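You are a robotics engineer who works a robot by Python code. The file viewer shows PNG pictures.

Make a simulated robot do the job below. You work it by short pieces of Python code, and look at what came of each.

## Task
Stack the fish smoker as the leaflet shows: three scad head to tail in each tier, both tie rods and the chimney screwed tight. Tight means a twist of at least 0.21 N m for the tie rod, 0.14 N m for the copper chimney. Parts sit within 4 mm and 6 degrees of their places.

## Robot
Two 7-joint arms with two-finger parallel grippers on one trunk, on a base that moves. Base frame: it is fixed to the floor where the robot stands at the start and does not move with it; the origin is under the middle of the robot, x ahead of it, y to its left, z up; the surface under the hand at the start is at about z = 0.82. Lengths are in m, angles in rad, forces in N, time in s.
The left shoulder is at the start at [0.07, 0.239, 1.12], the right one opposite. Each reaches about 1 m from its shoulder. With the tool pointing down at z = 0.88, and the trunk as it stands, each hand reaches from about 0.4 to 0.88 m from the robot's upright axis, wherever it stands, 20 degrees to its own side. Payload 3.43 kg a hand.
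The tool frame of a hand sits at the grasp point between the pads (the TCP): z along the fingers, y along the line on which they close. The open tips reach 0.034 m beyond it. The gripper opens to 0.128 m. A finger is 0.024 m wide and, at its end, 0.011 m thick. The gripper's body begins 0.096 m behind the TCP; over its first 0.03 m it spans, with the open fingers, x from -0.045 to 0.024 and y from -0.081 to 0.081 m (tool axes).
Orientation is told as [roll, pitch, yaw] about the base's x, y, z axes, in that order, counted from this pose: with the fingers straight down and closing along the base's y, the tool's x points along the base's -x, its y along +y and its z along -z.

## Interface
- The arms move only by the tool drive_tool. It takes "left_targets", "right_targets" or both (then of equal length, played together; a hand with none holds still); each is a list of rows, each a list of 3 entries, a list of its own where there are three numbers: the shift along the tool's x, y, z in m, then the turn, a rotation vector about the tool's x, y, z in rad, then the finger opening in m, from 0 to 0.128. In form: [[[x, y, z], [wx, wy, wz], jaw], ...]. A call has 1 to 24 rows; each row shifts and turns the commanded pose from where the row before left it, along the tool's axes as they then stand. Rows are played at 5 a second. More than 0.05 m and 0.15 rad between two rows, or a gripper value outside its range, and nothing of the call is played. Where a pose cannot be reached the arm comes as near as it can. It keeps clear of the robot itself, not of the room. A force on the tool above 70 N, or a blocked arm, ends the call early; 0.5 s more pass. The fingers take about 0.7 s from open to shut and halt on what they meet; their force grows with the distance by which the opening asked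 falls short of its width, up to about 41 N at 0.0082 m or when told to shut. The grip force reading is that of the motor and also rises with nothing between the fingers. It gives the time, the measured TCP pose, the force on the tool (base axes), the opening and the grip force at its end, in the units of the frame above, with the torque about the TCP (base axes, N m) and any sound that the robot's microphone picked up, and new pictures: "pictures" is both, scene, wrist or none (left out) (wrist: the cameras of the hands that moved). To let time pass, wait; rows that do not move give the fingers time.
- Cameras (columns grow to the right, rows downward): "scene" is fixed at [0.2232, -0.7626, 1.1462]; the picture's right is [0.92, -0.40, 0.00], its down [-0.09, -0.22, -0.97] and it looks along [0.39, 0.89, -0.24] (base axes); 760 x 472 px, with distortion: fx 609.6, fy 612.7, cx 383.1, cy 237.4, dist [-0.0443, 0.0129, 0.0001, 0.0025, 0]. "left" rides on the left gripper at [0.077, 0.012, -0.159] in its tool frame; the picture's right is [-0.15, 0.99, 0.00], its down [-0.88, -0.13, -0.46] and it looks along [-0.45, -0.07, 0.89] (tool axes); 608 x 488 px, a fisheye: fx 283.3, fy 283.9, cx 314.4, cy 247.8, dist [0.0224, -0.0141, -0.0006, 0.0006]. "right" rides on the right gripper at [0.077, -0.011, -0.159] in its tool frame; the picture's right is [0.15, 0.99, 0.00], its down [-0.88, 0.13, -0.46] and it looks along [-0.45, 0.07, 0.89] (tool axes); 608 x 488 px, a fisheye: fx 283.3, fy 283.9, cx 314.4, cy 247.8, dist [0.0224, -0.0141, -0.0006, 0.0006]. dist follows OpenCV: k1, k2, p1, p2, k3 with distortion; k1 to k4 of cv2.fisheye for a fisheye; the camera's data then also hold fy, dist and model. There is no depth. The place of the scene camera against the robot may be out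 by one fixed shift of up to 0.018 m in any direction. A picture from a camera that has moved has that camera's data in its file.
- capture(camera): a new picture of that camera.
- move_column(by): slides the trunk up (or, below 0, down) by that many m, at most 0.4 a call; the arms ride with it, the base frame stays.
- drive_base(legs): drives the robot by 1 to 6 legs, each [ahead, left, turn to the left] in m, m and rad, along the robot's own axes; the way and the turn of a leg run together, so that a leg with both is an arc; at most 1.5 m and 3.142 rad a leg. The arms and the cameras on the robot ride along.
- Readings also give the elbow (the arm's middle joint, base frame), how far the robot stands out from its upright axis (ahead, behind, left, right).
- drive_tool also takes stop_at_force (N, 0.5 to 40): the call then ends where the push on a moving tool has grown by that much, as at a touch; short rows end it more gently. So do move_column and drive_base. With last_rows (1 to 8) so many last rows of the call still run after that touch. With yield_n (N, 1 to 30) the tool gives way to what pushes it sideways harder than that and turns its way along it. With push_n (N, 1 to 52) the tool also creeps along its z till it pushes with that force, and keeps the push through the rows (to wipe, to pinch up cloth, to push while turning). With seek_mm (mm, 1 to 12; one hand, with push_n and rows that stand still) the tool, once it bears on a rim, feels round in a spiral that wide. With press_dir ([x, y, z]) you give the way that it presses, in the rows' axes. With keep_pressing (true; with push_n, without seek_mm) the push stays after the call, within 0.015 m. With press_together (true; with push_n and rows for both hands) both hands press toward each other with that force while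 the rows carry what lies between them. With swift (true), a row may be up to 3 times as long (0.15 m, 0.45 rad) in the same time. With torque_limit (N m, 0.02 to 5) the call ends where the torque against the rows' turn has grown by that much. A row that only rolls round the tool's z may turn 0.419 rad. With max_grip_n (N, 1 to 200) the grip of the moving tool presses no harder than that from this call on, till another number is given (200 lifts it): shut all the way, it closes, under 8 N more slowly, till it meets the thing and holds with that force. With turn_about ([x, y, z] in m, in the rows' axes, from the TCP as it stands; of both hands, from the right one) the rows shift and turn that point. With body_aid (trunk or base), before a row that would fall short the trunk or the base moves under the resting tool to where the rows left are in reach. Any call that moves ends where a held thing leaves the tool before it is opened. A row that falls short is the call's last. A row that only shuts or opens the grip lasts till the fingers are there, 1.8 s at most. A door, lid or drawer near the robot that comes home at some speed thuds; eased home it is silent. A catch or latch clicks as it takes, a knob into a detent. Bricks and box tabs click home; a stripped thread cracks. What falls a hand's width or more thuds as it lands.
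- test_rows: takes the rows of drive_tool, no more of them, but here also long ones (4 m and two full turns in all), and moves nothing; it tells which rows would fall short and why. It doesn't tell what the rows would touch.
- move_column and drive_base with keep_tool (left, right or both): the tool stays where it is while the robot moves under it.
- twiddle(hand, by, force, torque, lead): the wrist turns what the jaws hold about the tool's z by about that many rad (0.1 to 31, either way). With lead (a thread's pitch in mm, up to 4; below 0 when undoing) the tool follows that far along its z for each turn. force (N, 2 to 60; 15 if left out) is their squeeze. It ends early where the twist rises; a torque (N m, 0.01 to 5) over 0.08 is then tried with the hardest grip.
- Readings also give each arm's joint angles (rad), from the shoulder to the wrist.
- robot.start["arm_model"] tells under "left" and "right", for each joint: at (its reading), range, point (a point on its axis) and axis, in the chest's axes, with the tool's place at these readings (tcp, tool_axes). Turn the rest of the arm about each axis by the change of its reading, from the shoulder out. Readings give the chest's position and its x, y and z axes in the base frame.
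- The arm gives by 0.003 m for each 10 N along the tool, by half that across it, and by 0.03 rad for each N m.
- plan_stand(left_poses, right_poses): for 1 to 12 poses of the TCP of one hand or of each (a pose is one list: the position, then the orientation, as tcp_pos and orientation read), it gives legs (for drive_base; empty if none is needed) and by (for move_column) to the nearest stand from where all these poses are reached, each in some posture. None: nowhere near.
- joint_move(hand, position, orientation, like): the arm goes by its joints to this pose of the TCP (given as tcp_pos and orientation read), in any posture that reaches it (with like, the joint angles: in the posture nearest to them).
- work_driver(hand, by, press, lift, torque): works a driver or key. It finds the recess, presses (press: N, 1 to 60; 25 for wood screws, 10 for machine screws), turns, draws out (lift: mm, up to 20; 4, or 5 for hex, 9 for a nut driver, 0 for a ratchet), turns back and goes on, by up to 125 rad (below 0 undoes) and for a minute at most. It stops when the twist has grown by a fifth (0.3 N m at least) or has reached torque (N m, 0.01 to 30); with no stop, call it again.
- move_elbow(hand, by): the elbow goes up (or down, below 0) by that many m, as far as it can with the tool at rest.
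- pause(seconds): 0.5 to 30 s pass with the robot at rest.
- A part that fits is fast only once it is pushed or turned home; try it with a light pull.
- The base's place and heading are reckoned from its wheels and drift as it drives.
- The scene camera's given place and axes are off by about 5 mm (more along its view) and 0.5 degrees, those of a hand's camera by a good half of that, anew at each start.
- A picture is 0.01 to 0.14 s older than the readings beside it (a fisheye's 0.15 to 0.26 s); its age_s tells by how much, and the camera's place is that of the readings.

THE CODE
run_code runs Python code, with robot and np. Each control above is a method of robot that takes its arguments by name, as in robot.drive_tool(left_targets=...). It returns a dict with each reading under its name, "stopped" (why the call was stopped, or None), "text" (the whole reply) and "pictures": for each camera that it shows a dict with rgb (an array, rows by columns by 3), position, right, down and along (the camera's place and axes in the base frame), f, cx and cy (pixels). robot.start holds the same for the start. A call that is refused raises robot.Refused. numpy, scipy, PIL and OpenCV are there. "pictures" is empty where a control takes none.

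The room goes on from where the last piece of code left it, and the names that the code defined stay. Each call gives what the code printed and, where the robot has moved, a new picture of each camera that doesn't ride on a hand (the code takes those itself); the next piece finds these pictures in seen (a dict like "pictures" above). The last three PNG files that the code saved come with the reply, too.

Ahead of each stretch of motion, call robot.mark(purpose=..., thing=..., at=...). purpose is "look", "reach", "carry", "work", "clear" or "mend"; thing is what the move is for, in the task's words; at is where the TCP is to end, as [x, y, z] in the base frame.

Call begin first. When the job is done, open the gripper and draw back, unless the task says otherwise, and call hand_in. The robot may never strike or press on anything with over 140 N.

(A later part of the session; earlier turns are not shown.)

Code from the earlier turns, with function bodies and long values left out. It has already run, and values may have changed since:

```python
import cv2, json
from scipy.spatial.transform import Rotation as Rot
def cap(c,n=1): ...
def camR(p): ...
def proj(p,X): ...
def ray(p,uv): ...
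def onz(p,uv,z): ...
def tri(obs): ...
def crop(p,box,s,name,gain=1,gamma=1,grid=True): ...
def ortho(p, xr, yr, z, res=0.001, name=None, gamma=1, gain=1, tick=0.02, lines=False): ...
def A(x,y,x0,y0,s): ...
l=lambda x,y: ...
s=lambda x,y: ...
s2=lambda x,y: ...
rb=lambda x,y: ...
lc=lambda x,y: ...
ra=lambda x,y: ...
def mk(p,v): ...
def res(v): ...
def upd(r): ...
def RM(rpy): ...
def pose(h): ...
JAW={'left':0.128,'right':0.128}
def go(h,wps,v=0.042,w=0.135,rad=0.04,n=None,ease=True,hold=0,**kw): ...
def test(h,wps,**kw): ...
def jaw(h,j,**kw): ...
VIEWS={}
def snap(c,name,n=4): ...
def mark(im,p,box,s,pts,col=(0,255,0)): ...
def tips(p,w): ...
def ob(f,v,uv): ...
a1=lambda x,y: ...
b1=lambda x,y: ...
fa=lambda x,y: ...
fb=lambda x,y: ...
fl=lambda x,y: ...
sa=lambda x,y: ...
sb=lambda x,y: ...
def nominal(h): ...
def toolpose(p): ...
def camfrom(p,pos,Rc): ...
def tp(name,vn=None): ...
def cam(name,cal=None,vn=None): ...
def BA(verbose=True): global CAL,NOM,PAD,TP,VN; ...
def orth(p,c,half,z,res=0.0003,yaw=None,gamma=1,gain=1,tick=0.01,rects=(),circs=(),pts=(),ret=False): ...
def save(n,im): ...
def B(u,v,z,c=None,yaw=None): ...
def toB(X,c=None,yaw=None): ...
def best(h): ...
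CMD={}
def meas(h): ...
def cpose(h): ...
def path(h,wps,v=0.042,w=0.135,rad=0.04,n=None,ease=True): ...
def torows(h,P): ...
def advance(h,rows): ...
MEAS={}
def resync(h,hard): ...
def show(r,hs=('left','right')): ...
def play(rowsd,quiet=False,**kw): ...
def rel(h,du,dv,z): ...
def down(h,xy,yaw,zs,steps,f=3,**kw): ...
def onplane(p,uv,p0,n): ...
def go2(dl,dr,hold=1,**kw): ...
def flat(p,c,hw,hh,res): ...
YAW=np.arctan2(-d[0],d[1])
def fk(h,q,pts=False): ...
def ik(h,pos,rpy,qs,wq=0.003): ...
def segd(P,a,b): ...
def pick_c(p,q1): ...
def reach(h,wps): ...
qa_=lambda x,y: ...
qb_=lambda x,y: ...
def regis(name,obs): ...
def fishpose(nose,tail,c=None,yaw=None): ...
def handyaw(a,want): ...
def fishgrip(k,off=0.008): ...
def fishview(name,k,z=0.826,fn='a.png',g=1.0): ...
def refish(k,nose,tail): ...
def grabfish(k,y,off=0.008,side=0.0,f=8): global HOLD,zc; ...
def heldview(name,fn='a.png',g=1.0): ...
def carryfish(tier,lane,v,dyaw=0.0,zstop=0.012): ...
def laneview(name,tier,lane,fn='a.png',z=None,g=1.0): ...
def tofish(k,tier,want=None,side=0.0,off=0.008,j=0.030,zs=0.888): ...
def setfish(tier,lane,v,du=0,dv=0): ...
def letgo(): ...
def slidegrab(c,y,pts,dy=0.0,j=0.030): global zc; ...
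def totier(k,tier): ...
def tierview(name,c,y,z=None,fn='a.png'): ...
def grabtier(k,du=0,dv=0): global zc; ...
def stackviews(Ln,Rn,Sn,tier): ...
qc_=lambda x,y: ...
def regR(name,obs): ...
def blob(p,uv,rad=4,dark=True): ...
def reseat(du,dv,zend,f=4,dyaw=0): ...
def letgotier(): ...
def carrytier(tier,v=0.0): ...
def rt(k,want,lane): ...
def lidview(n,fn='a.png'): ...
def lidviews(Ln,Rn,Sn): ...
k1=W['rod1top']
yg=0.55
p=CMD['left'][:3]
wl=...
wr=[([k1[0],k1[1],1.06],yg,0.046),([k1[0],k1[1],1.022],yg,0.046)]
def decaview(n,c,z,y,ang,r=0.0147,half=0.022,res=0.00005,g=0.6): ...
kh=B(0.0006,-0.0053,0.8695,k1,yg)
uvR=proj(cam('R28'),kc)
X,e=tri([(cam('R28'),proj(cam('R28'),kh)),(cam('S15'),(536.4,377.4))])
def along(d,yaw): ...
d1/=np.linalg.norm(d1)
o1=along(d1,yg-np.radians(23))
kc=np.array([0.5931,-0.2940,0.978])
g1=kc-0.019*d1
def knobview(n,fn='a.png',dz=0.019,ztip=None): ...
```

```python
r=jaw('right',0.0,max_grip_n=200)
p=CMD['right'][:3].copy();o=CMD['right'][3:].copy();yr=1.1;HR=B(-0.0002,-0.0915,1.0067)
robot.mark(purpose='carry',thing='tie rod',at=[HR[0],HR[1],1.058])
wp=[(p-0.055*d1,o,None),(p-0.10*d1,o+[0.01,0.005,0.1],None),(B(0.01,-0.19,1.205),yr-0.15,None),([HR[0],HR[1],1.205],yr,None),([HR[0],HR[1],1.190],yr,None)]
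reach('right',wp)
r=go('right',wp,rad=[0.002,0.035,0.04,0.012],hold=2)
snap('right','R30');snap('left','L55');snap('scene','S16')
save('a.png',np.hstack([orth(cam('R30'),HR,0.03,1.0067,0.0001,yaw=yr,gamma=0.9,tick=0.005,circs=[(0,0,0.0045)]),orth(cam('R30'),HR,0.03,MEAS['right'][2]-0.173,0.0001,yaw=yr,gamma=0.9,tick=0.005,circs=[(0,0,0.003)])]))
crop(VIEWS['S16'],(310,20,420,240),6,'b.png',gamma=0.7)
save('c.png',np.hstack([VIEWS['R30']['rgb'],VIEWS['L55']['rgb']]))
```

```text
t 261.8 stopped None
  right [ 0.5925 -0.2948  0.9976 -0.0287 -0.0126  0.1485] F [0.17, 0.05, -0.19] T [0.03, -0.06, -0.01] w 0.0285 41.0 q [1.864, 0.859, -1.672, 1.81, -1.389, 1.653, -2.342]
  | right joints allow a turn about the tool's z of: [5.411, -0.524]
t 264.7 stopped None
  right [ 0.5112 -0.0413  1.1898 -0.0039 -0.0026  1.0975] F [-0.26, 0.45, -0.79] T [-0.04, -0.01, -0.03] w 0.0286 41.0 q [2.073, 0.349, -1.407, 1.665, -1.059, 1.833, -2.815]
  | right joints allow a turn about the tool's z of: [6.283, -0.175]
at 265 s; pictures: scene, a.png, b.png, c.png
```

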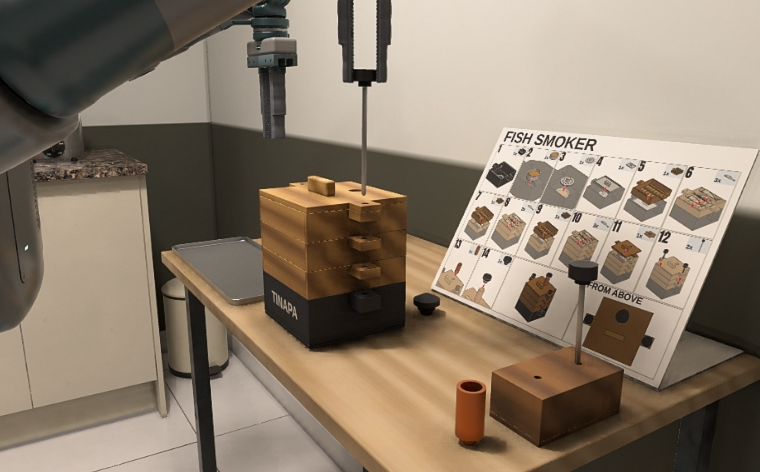

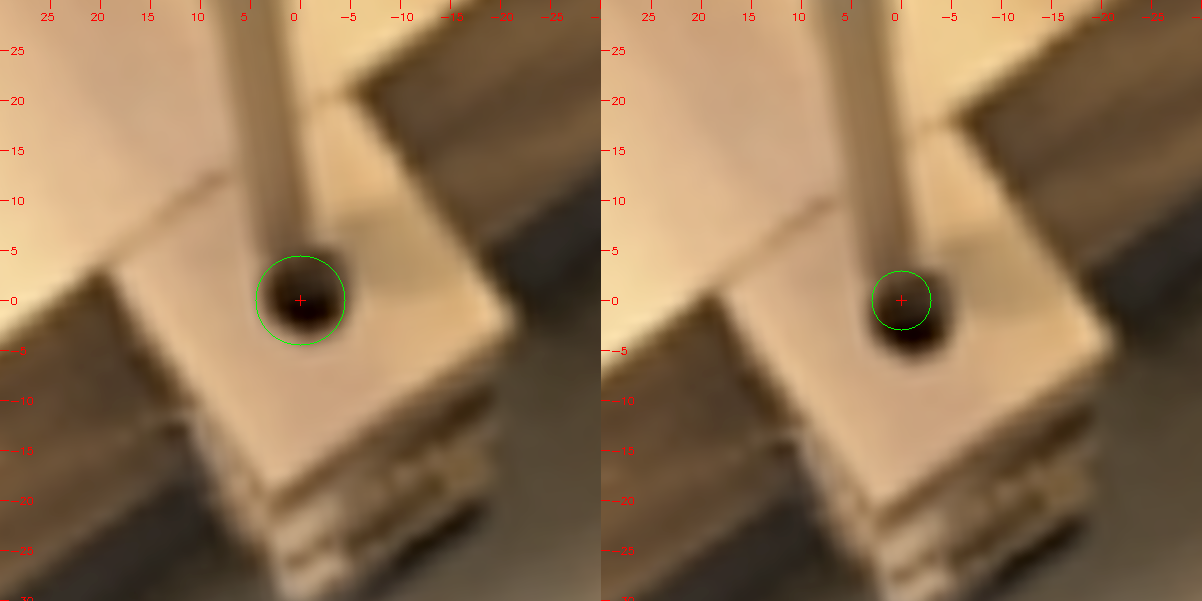

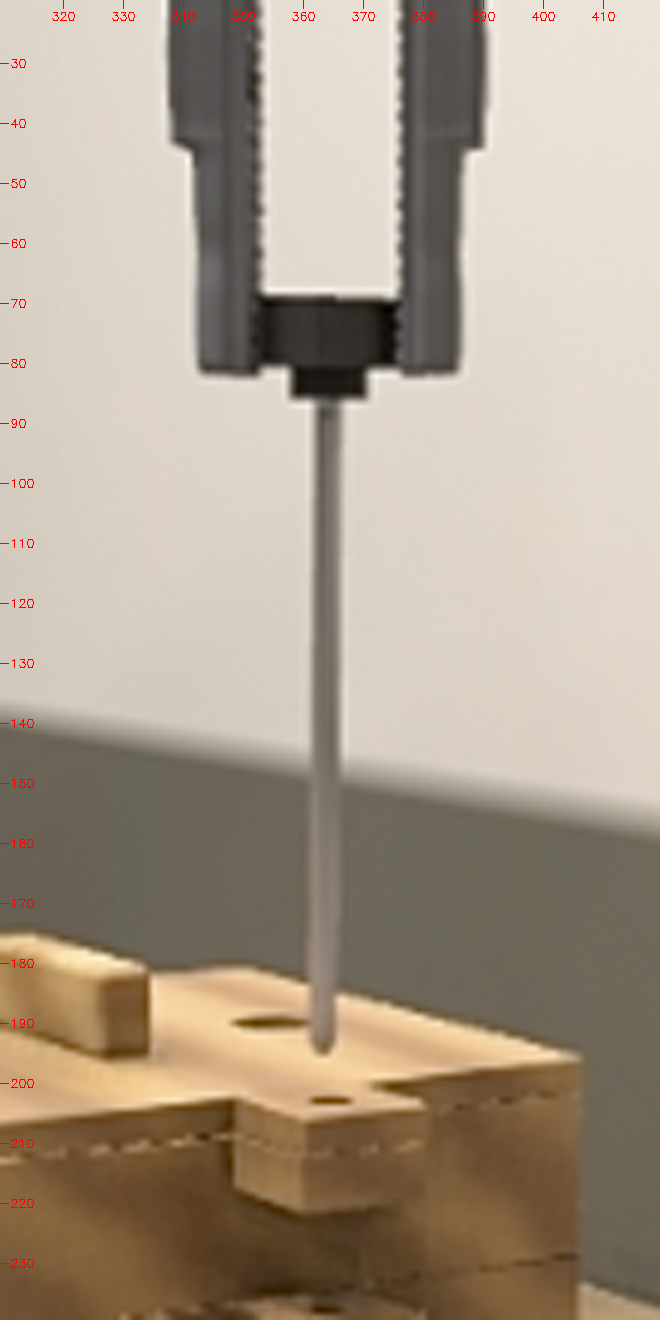

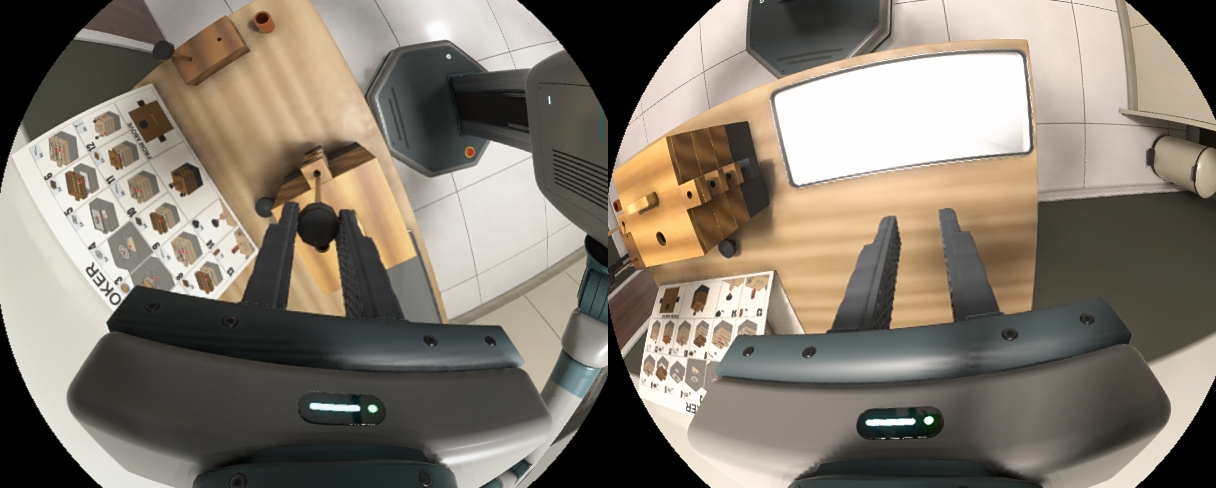

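```python
pos,R=tp('R30');tip=pos+0.173*R[:,2];print(pos,tip,HR,R[:,2])
for n in ['R30','L55','S16']: print(n,proj(cam(n),tip),proj(cam(n),HR),proj(cam(n),pos+0.04*R[:,2]))
crop(VIEWS['R30'],(297,155,337,215),18,'a.png',gamma=1.0)
crop(VIEWS['L55'],(0,170,60,250),14,'b.png',gamma=0.8)
```

```text
[ 0.5112 -0.0413  1.1898] [ 0.512  -0.0412  1.0168] [ 0.5099 -0.0433  1.0067] [ 0.0047  0.0006 -1.    ]
R30 [315.9559 176.6731] [317.0645 172.6715] [317.0953 217.1124]
L55 [ 11.8546 226.7496] [ 15.3396 222.6525] [-50.572 272.251]
S16 [365.3297 194.843 ] [364.3654 203.1696] [365.0018  85.8503]
at 265 s; pictures: a.png, b.png
```

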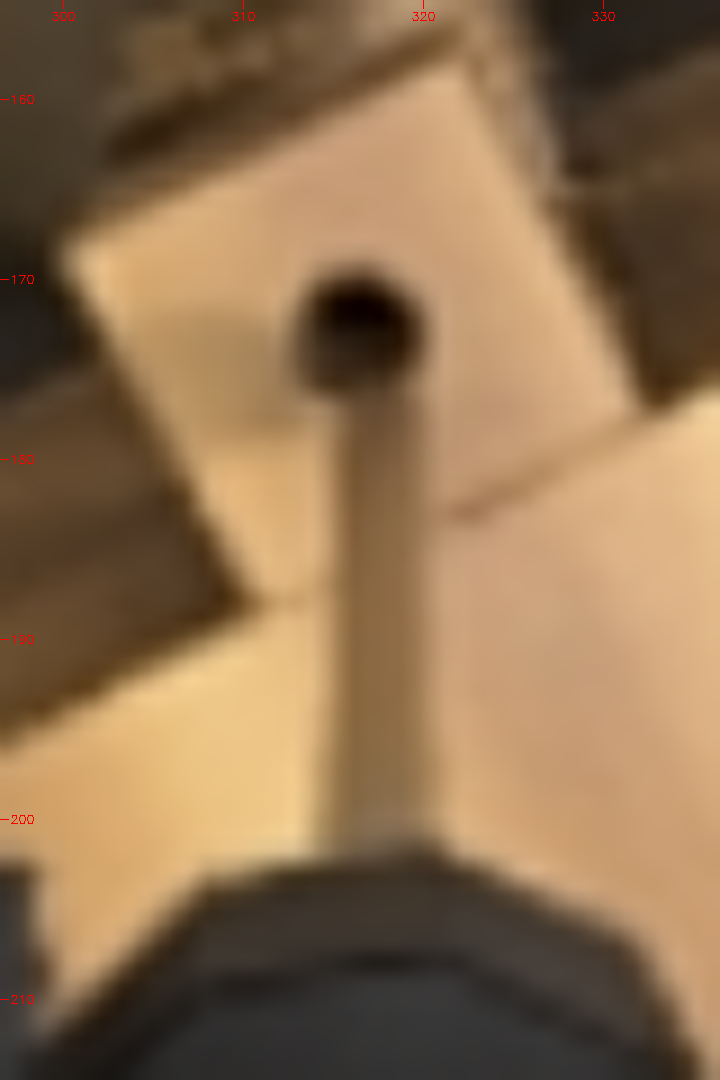

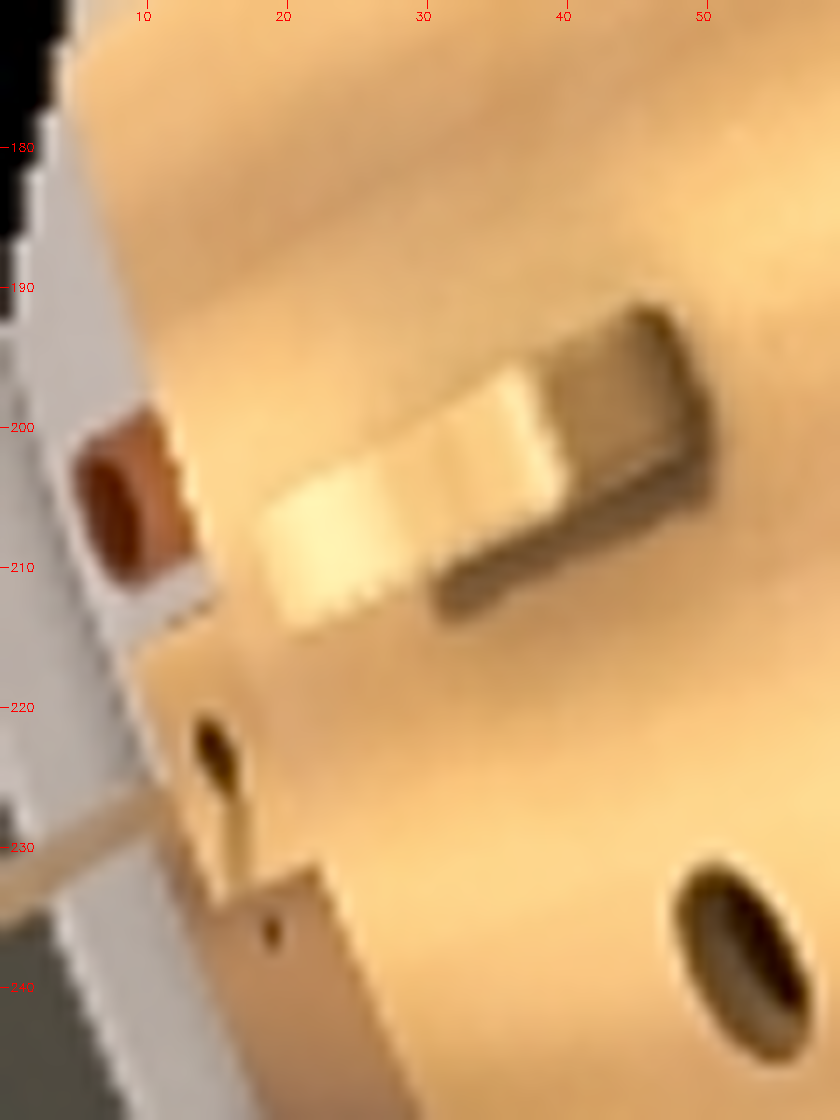

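```python
def reltri(H,obs):
    """obs: (view, hole px, point px) -> the point, taking each view's error at the hole out"""
    return tri([(cam(n),np.array(t)+proj(cam(n),H)-np.array(h)) for n,h,t in obs])
X,e=reltri(HR,[('R30',(316.4,173.1),(317.6,177.0)),('L55',(15.0,223.4),(11.5,226.7)),('S16',(364.6,202.7),(363.3,195))]);print(X-HR,e)
H,e=tri([(cam('R30'),(316.4,173.1)),(cam('L55'),(15.0,223.4)),(cam('S16'),(364.6,202.7))]);print(H,H-HR,e)
print('hole as the right hand sees it',onz(cam('R30'),(316.4,173.1),1.0067),'knob',pos+0.026*R[:,2])
knobview('R30')
```

```text
[-0.      0.003   0.0097] [array([-0.3,  0.2]), array([ 0. , -0.7]), array([ 0.4, -0.3])]
[ 0.5105 -0.0432  1.0075] [0.0007 0.     0.0008] [array([ 0.2, -0.1]), array([ 0.1, -0.1]), array([ 0.2, -0.2])]
hole as the right hand sees it [ 0.5108 -0.043   1.0067] knob [ 0.5113 -0.0412  1.1638]
at 265 s; pictures: a.png
```

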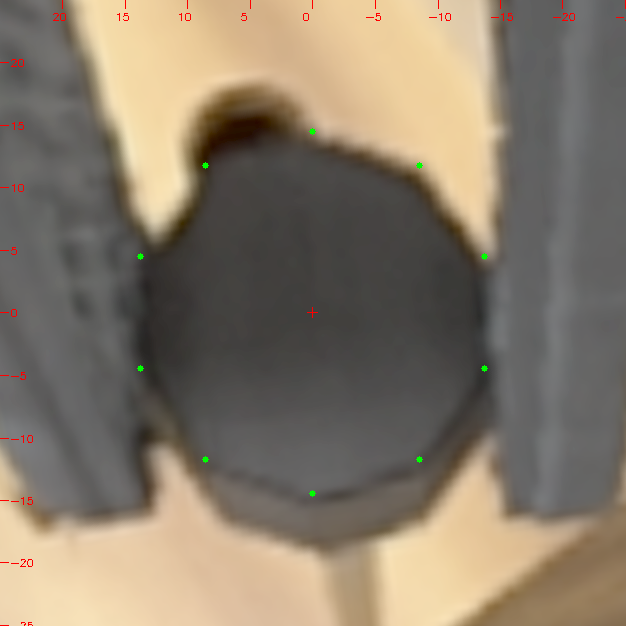

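```python
dz=np.array([0.005,-0.009,-1]);dz/=np.linalg.norm(dz);orr=along(dz,yr)
kn=np.array([0.5110,-0.0428,0]);xy=kn-0.026*dz
r=down('right',xy,orr,[1.183],[0.002],f=3)
def tipviews(Rn,Ln,Sn,H):
    snap('right',Rn);snap('left',Ln);snap('scene',Sn);ims=[]
    for n,hw in((Rn,20),(Ln,20),(Sn,20)):
        x,y=np.round(proj(cam(n),H)).astype(int);x=max(x,hw);ims.append(crop(VIEWS[n],(x-hw,y-hw-5,x+hw,y+hw+5),12,None,gamma=0.9));print(n,proj(cam(n),H),(x-hw,y-hw-5))
    save('a.png',np.hstack(ims))
tipviews('R31','L56','S17',HR)
```

```text
t 266.7 stopped None
  right [ 0.5097 -0.0431  1.1822 -0.0036  0.007   1.0975] F [-0.5, -0.2, -0.3] T [-0.01, -0.02, 0.01] w 0.0286 41.3 q [2.065, 0.353, -1.41, 1.679, -1.063, 1.833, -2.808]
  | right joints allow a turn about the tool's z of: [6.283, -0.175]
R31 [316.1896 177.1784] (np.int64(296), np.int64(152))
L56 [ 15.4076 222.2146] (0, np.int64(197))
S17 [364.3654 203.1696] (np.int64(344), np.int64(178))
at 267 s; pictures: scene, a.png
```

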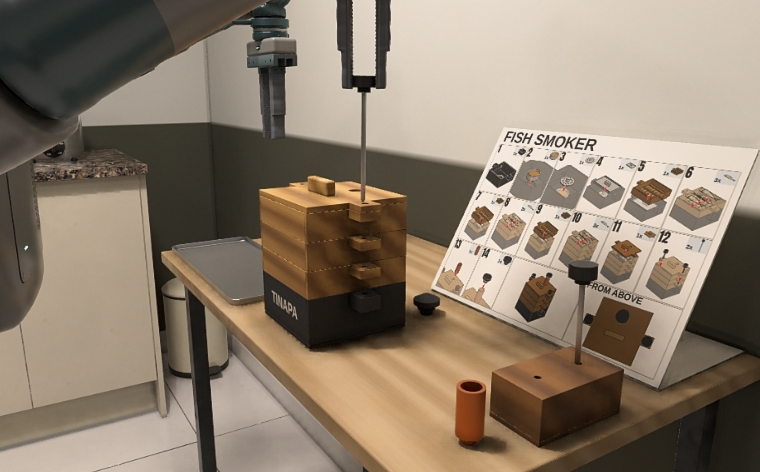

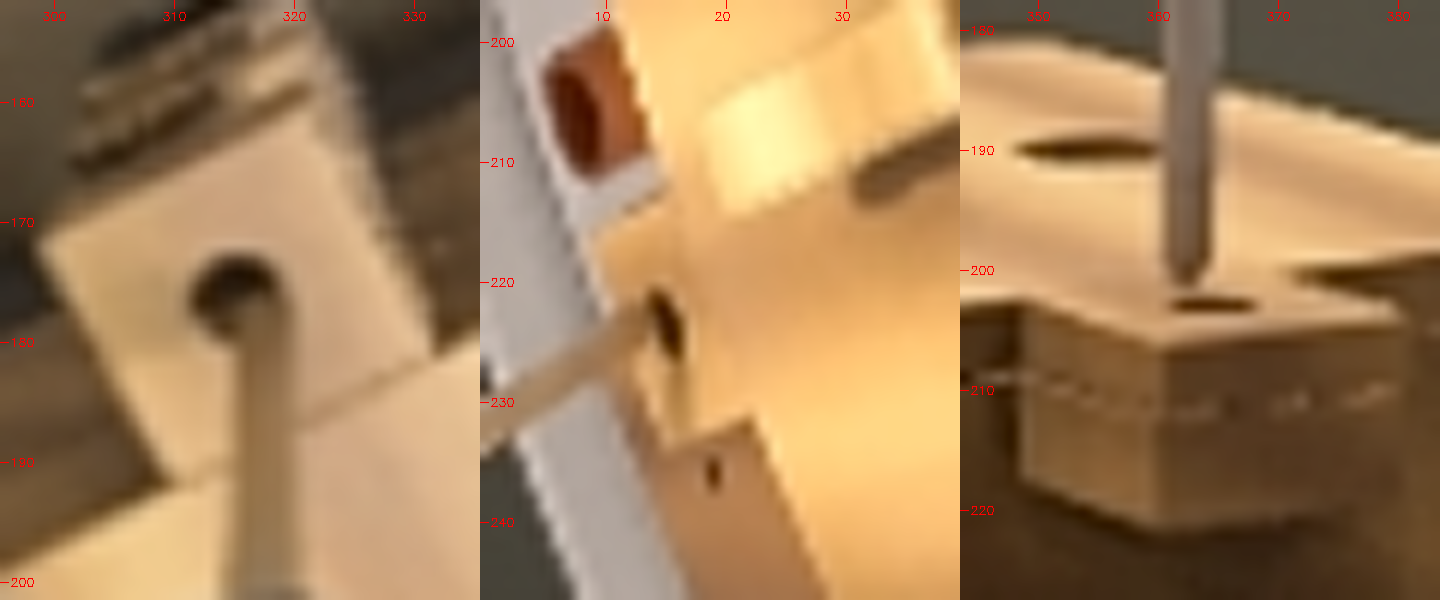

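```python
def nudge(h,du,dv,dzz=0,droll=0,dpitch=0,n=1,**kw):
    c=CMD[h].copy();t=c.copy();t[:3]=B(du,dv,c[2]+dzz,c[:3],c[5]);t[3]+=droll;t[4]+=dpitch
    P=[np.r_[c+(t-c)*(i+1)/n,JAW[h]] for i in range(n)]
    return play({h:torows(h,P)},**kw)
r=nudge('right',0.0003,-0.0014,-0.0005,droll=-0.006,n=2)
tipviews('R32','L57','S18',HR)
```

```text
t 267.4 stopped None
  right [ 0.5115 -0.0434  1.1835 -0.0126  0.0073  1.0971] F [-0.1, 0.2, -1.0] T [-0.04, 0.01, 0.02] w 0.0286 41.3 q [2.066, 0.351, -1.412, 1.677, -1.07, 1.834, -2.81]
  | right joints allow a turn about the tool's z of: [6.283, -0.175]
R32 [318.9342 176.9301] (np.int64(299), np.int64(152))
L57 [ 15.3454 222.1798] (0, np.int64(197))
S18 [364.3654 203.1696] (np.int64(344), np.int64(178))
at 267 s; pictures: scene, a.png
```

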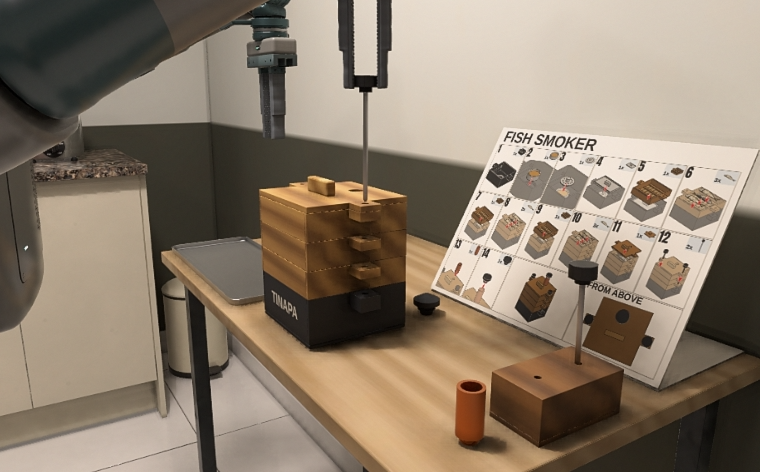

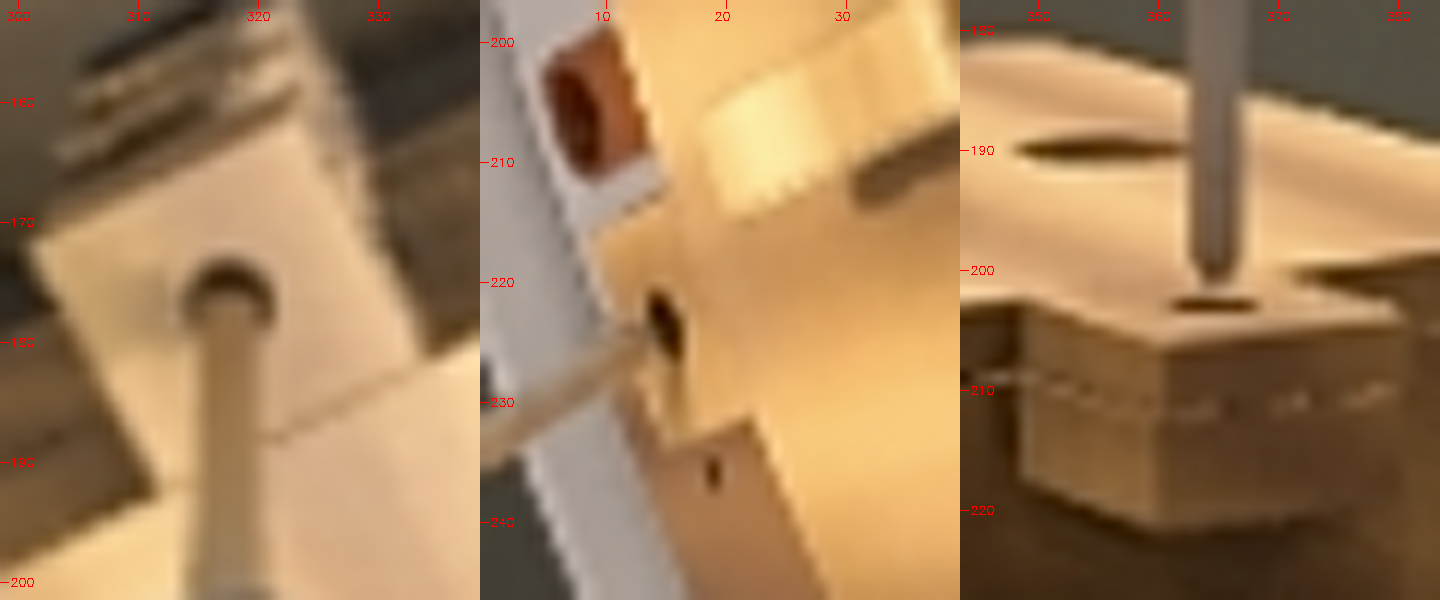

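```python
xy=np.array([0.5112,-0.0431])
r=down('right',xy,CMD['right'][3:],[1.170,1.069,1.046],[0.0022,0.0045,0.0017],f=4)
print('tip z',MEAS['right'][2]-0.173)
snap('scene','S19');crop(VIEWS['S19'],(320,140,410,330),7,'a.png',gamma=0.6)
```

```text
t 276.8 stopped stopped in row 18 (right hand): the force on the tool changed by as much as was asked; the commanded pose now lies on the row's line, as far along as the tool got
  right [ 0.5098 -0.0427  1.0506 -0.0121  0.0081  1.0982] F [-1.3, 2.5, -0.9] T [-0.04, 0.0, 0.0] w 0.0286 41.5 q [1.894, 0.396, -1.506, 1.894, -1.239, 1.662, -2.719]
  | right joints allow a turn about the tool's z of: [6.283, -0.349]
  | stopped in row 18 (right hand): the force on the tool changed by as much as was asked; the commanded pose now lies on the row's line, as far along as the tool got
tip z 0.8776467036329951
at 277 s; pictures: scene, a.png
```

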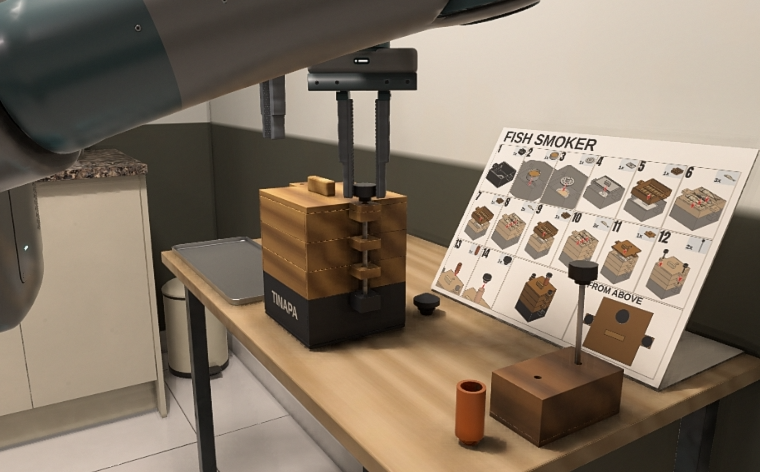

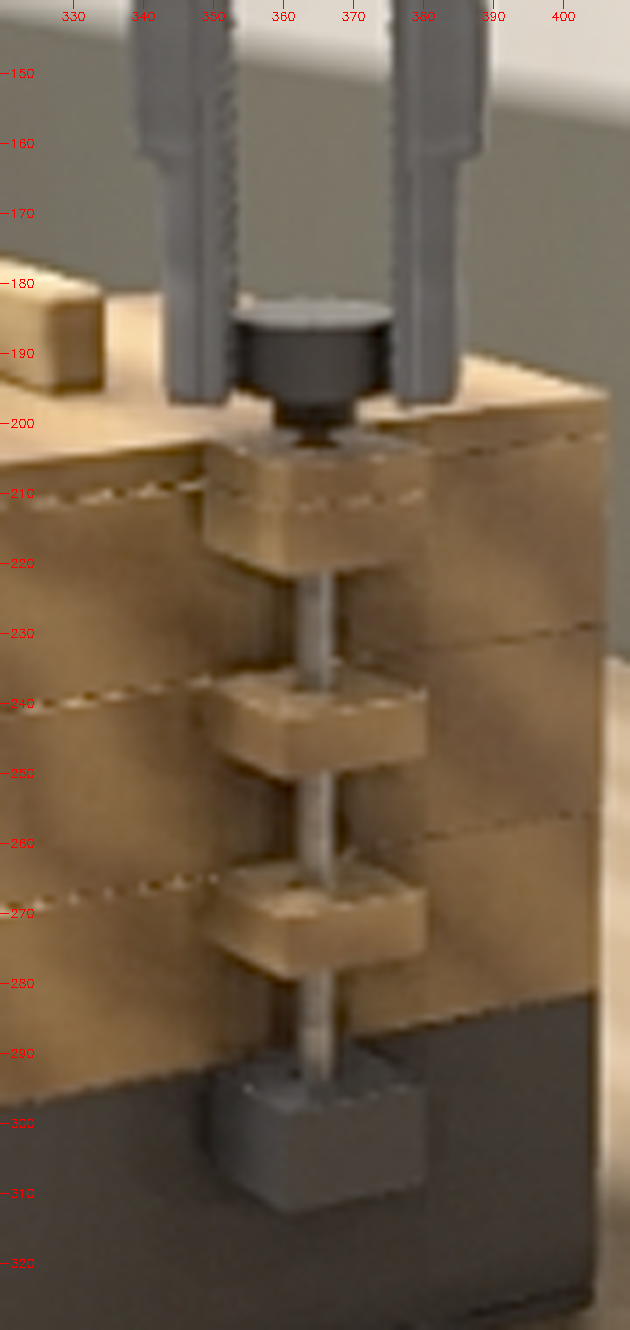

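```python
robot.mark(purpose='work',thing='tie rod',at=[0.5103,-0.0429,1.047])
z0=MEAS['right'][2];c=CMD['right'].copy();print(c)
ax=np.array([0.5102,-0.0428])
P=[np.r_[(c[:2]+ax)/2,c[2],c[3]/2,c[4]/2,c[5]-0.07,0.0],np.r_[ax,c[2],0,0,c[5]-0.2,0.0]]
rows=torows('right',P)+[[[0,0,0],[0,0,0.3],0.0] for i in range(17)]+[[[0,0,0],[0,0,0.2],0.0],[[0,0,0],[0,0,0.1],0.0]]
print(robot.test_rows(right_targets=rows)['text'])
r=play({'right':rows},push_n=4,torque_limit=0.12,max_grip_n=12)
print('sank',z0-MEAS['right'][2])
snap('scene','S20');crop(VIEWS['S20'],(320,140,410,330),7,'a.png',gamma=0.6)
```

```text
[ 0.51   -0.0431  1.0509 -0.0125  0.0069  1.0982]
every row is in reach
t 281.8 stopped None
  right [ 0.5111 -0.0429  1.0495 -0.0013 -0.0009 -4.5031] F [-3.4, -0.6, 2.9] T [0.03, 0.03, 0.01] w 0.029 14.5 q [2.429, 0.243, -2.227, 1.892, -0.796, 1.075, 2.517]
  | right joints allow a turn about the tool's z of: [0.873, -5.934]
sank 0.001167721018518586
at 282 s; pictures: scene, a.png
```

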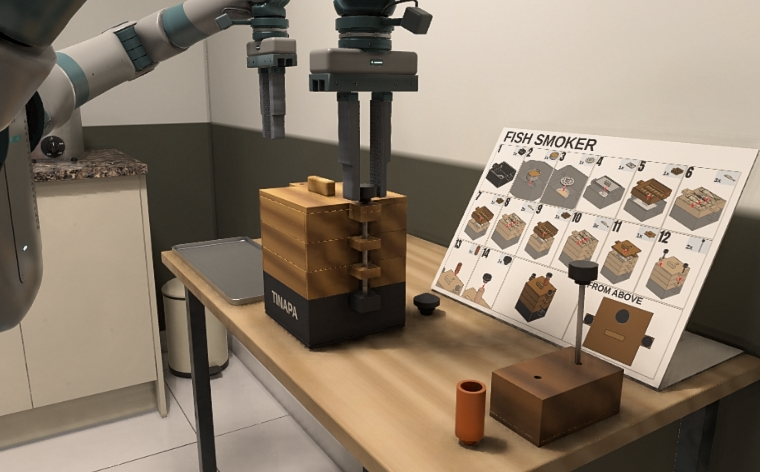

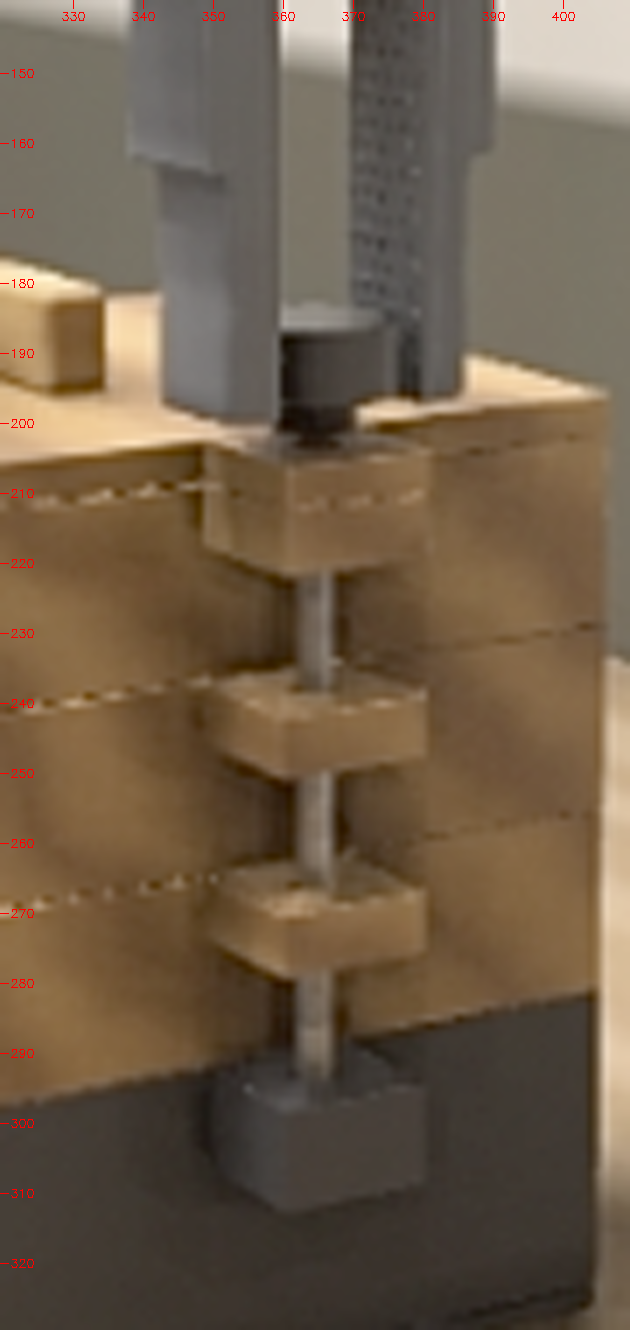

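```python
robot.mark(purpose='work',thing='tie rod',at=[0.5105,-0.0429,1.0462])
z0=MEAS['right'][2]
r=upd(robot.twiddle(hand='right',by=28,force=15,torque=0.3,lead=1.1));print(r['text'])
snap('scene','S21');crop(VIEWS['S21'],(320,140,410,330),7,'a.png',gamma=0.6)
```

```text
time_s: 342.0
left_tcp_pos: [0.5017, 0.3969, 1.0894]
left_orientation: [-0.007, -0.001, 0.158]
left_contact_force: [0.6, 0.4, 0.9]
left_mean force: [-0.18, -0.24, -0.01]
left_torque: [0.0, 0.02, 0.01]
left_width: 0.0304
left_finger_force: 0.0
left_joint angles: [2.079, 1.122, -1.639, 1.911, 1.913, -1.854, 0.988]
left_elbow: [0.2608, 0.6102, 1.2241]
right_tcp_pos: [0.5113, -0.0428, 1.047]
right_orientation: [0.006, -0.002, 1.262]
right_contact_force: [-0.4, -0.3, -0.8]
right_mean force: [-0.02, -0.16, -0.15]
right_torque: [0.01, -0.01, 0.02]
right_width: 0.0449
right_finger_force: 0.0
right_joint angles: [2.442, 0.232, -2.253, 1.895, -0.775, 1.051, 3.014]
right_elbow: [0.3592, -0.3168, 1.429]
trunk travel left (down, up): [-0.6, 0.34]
robot x, y, heading: [0.0008, -0.0002, 0.001]
stands out: [0.58, 0.299, 0.688, 0.386]
chest position: [0.0037, 0.0012, 1.1193]
chest axes: [[1.0, 0.0, -0.0035], [0.0, 1.0, -0.0015], [0.0035, 0.0015, 1.0]]
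fingers rolled: 16.232
strokes: 6
at 342 s; pictures: scene, a.png
```

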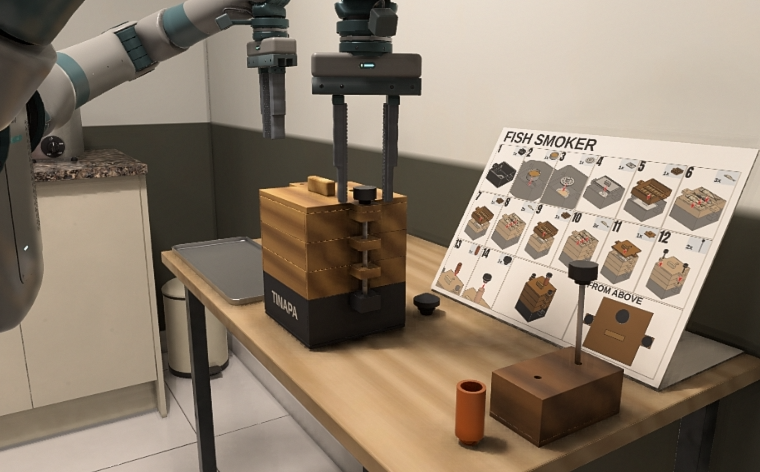

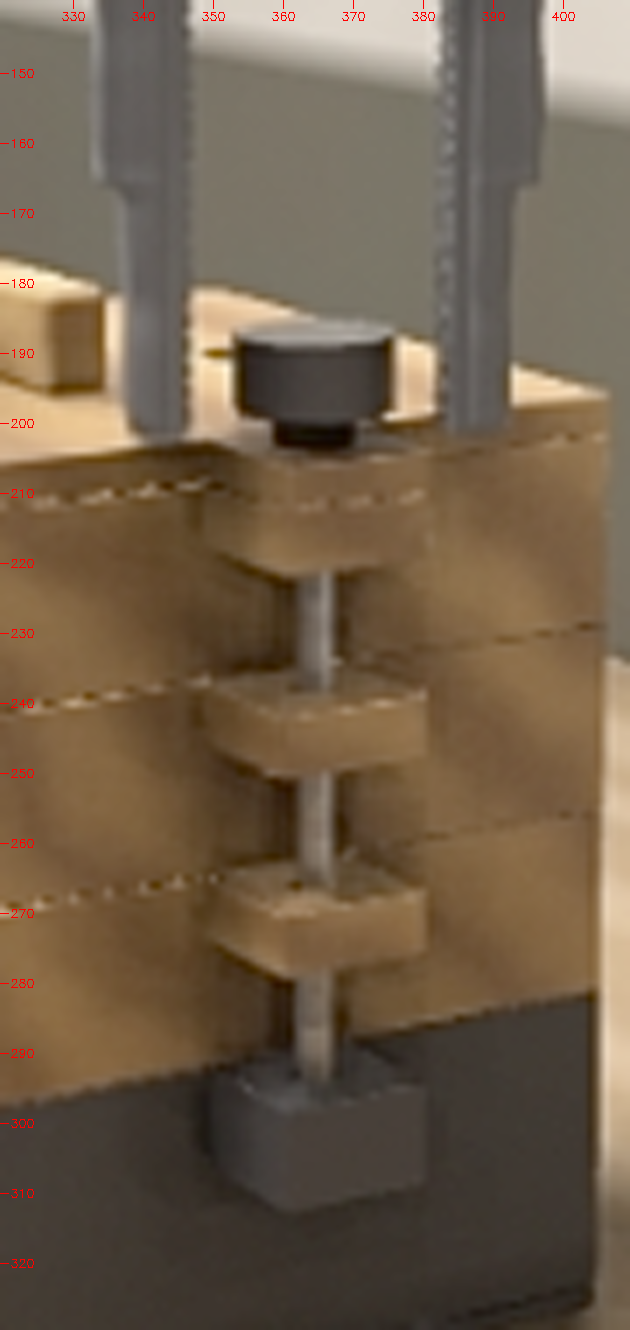

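```python
print({k:v for k,v in r.items() if k not in('text','pictures') and not k.startswith('left')})
```

```text
{'stopped': None, 'time_s': 342.0, 'right_tcp_pos': [0.5113, -0.0428, 1.047], 'right_orientation': [0.006, -0.002, 1.262], 'right_contact_force': [-0.4, -0.3, -0.8], 'right_mean force': [-0.02, -0.16, -0.15], 'right_torque': [0.01, -0.01, 0.02], 'right_width': 0.0449, 'right_finger_force': 0.0, 'right_joint angles': [2.442, 0.232, -2.253, 1.895, -0.775, 1.051, 3.014], 'right_elbow': [0.3592, -0.3168, 1.429], 'trunk travel left (down, up)': [-0.6, 0.34], 'robot x, y, heading': [0.0008, -0.0002, 0.001], 'stands out': [0.58, 0.299, 0.688, 0.386], 'chest position': [0.0037, 0.0012, 1.1193], 'chest axes': [[1.0, 0.0, -0.0035], [0.0, 1.0, -0.0015], [0.0035, 0.0015, 1.0]], 'fingers rolled': 16.232, 'strokes': 6}
at 342 s; pictures: none, as the robot has not moved
```

```python
r=upd(robot.twiddle(hand='right',by=14,force=15,torque=0.3,lead=1.0))
def rshow(r): print({k:v for k,v in r.items() if k not in('text','pictures') and not k.startswith(('left','chest','stands','trunk'))})
rshow(r);print(r['text'][-400:])
snap('scene','S22');crop(VIEWS['S22'],(320,140,410,330),7,'a.png',gamma=0.6)
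```

```text
{'stopped': 'the twist at the wrist rose to the torque asked for', 'time_s': 388.7, 'right_tcp_pos': [0.5095, -0.0436, 1.0447], 'right_orientation': [-0.003, -0.012, -2.484], 'right_contact_force': [-0.7, 0.2, 0.2], 'right_mean force': [0.08, -0.36, 0.05], 'right_torque': [0.0, 0.02, -0.02], 'right_width': 0.0445, 'right_finger_force': 0.1, 'right_joint angles': [2.005, 0.4, -1.674, 1.892, -1.162, 1.518, 0.803], 'right_elbow': [0.4419, -0.3776, 1.2904], 'robot x, y, heading': [0.0008, -0.0002, 0.001], 'fingers rolled': 6.859, 'strokes': 5}
-1.162, 1.518, 0.803]
right_elbow: [0.4419, -0.3776, 1.2904]
trunk travel left (down, up): [-0.6, 0.34]
robot x, y, heading: [0.0008, -0.0002, 0.001]
stands out: [0.588, 0.299, 0.688, 0.44]
chest position: [0.004, 0.001, 1.1193]
chest axes: [[1.0, 0.0, -0.0038], [0.0, 1.0, -0.0013], [0.0038, 0.0013, 1.0]]
fingers rolled: 6.859
strokes: 5
stopped: the twist at the wrist rose to the torque asked for
at 389 s; pictures: scene, a.png
```

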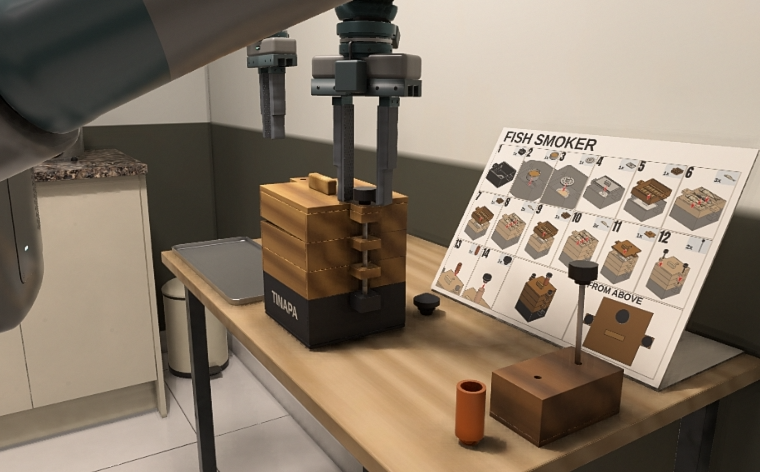

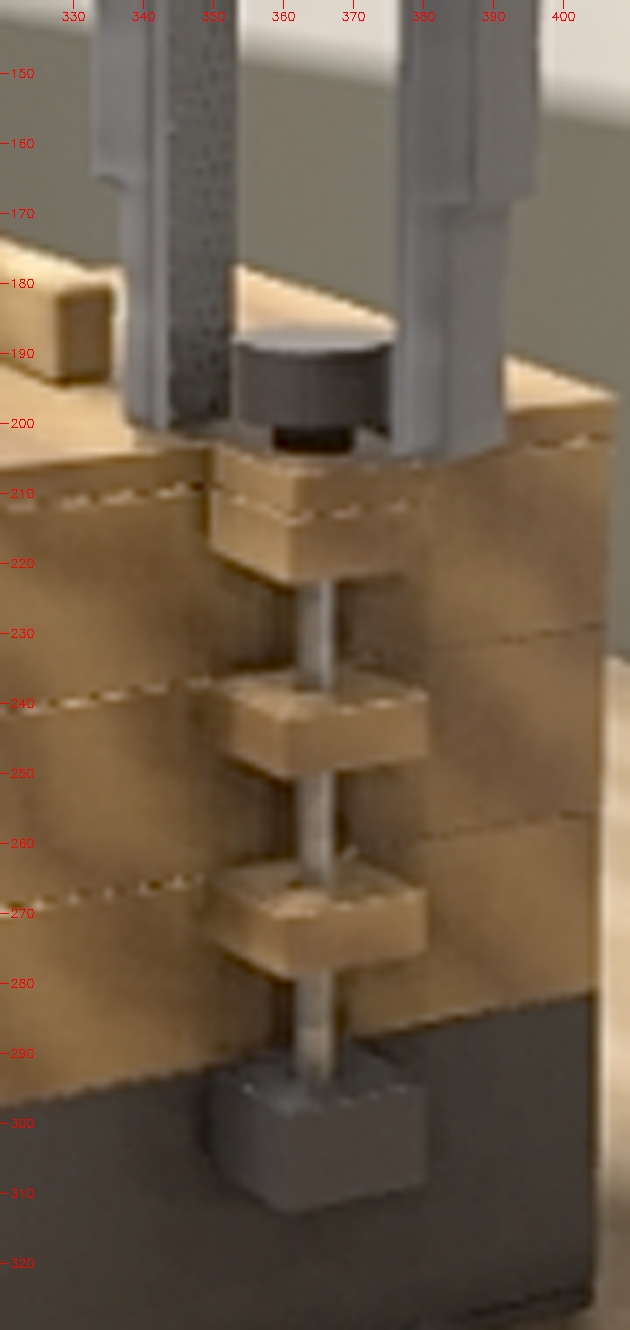

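```python
snap('left','L58');snap('right','R33')
save('a.png',np.hstack([crop(VIEWS[n],(250,160,420,360),4,None,gamma=0.7) for n in('S21','S22')]))
save('b.png',np.hstack([crop(VIEWS[n],(0,110,180,280),4,None,gamma=0.7) for n in('L57','L58')]))
save('c.png',VIEWS['R33']['rgb'])
```

```text
at 389 s; pictures: a.png, b.png, c.png
```

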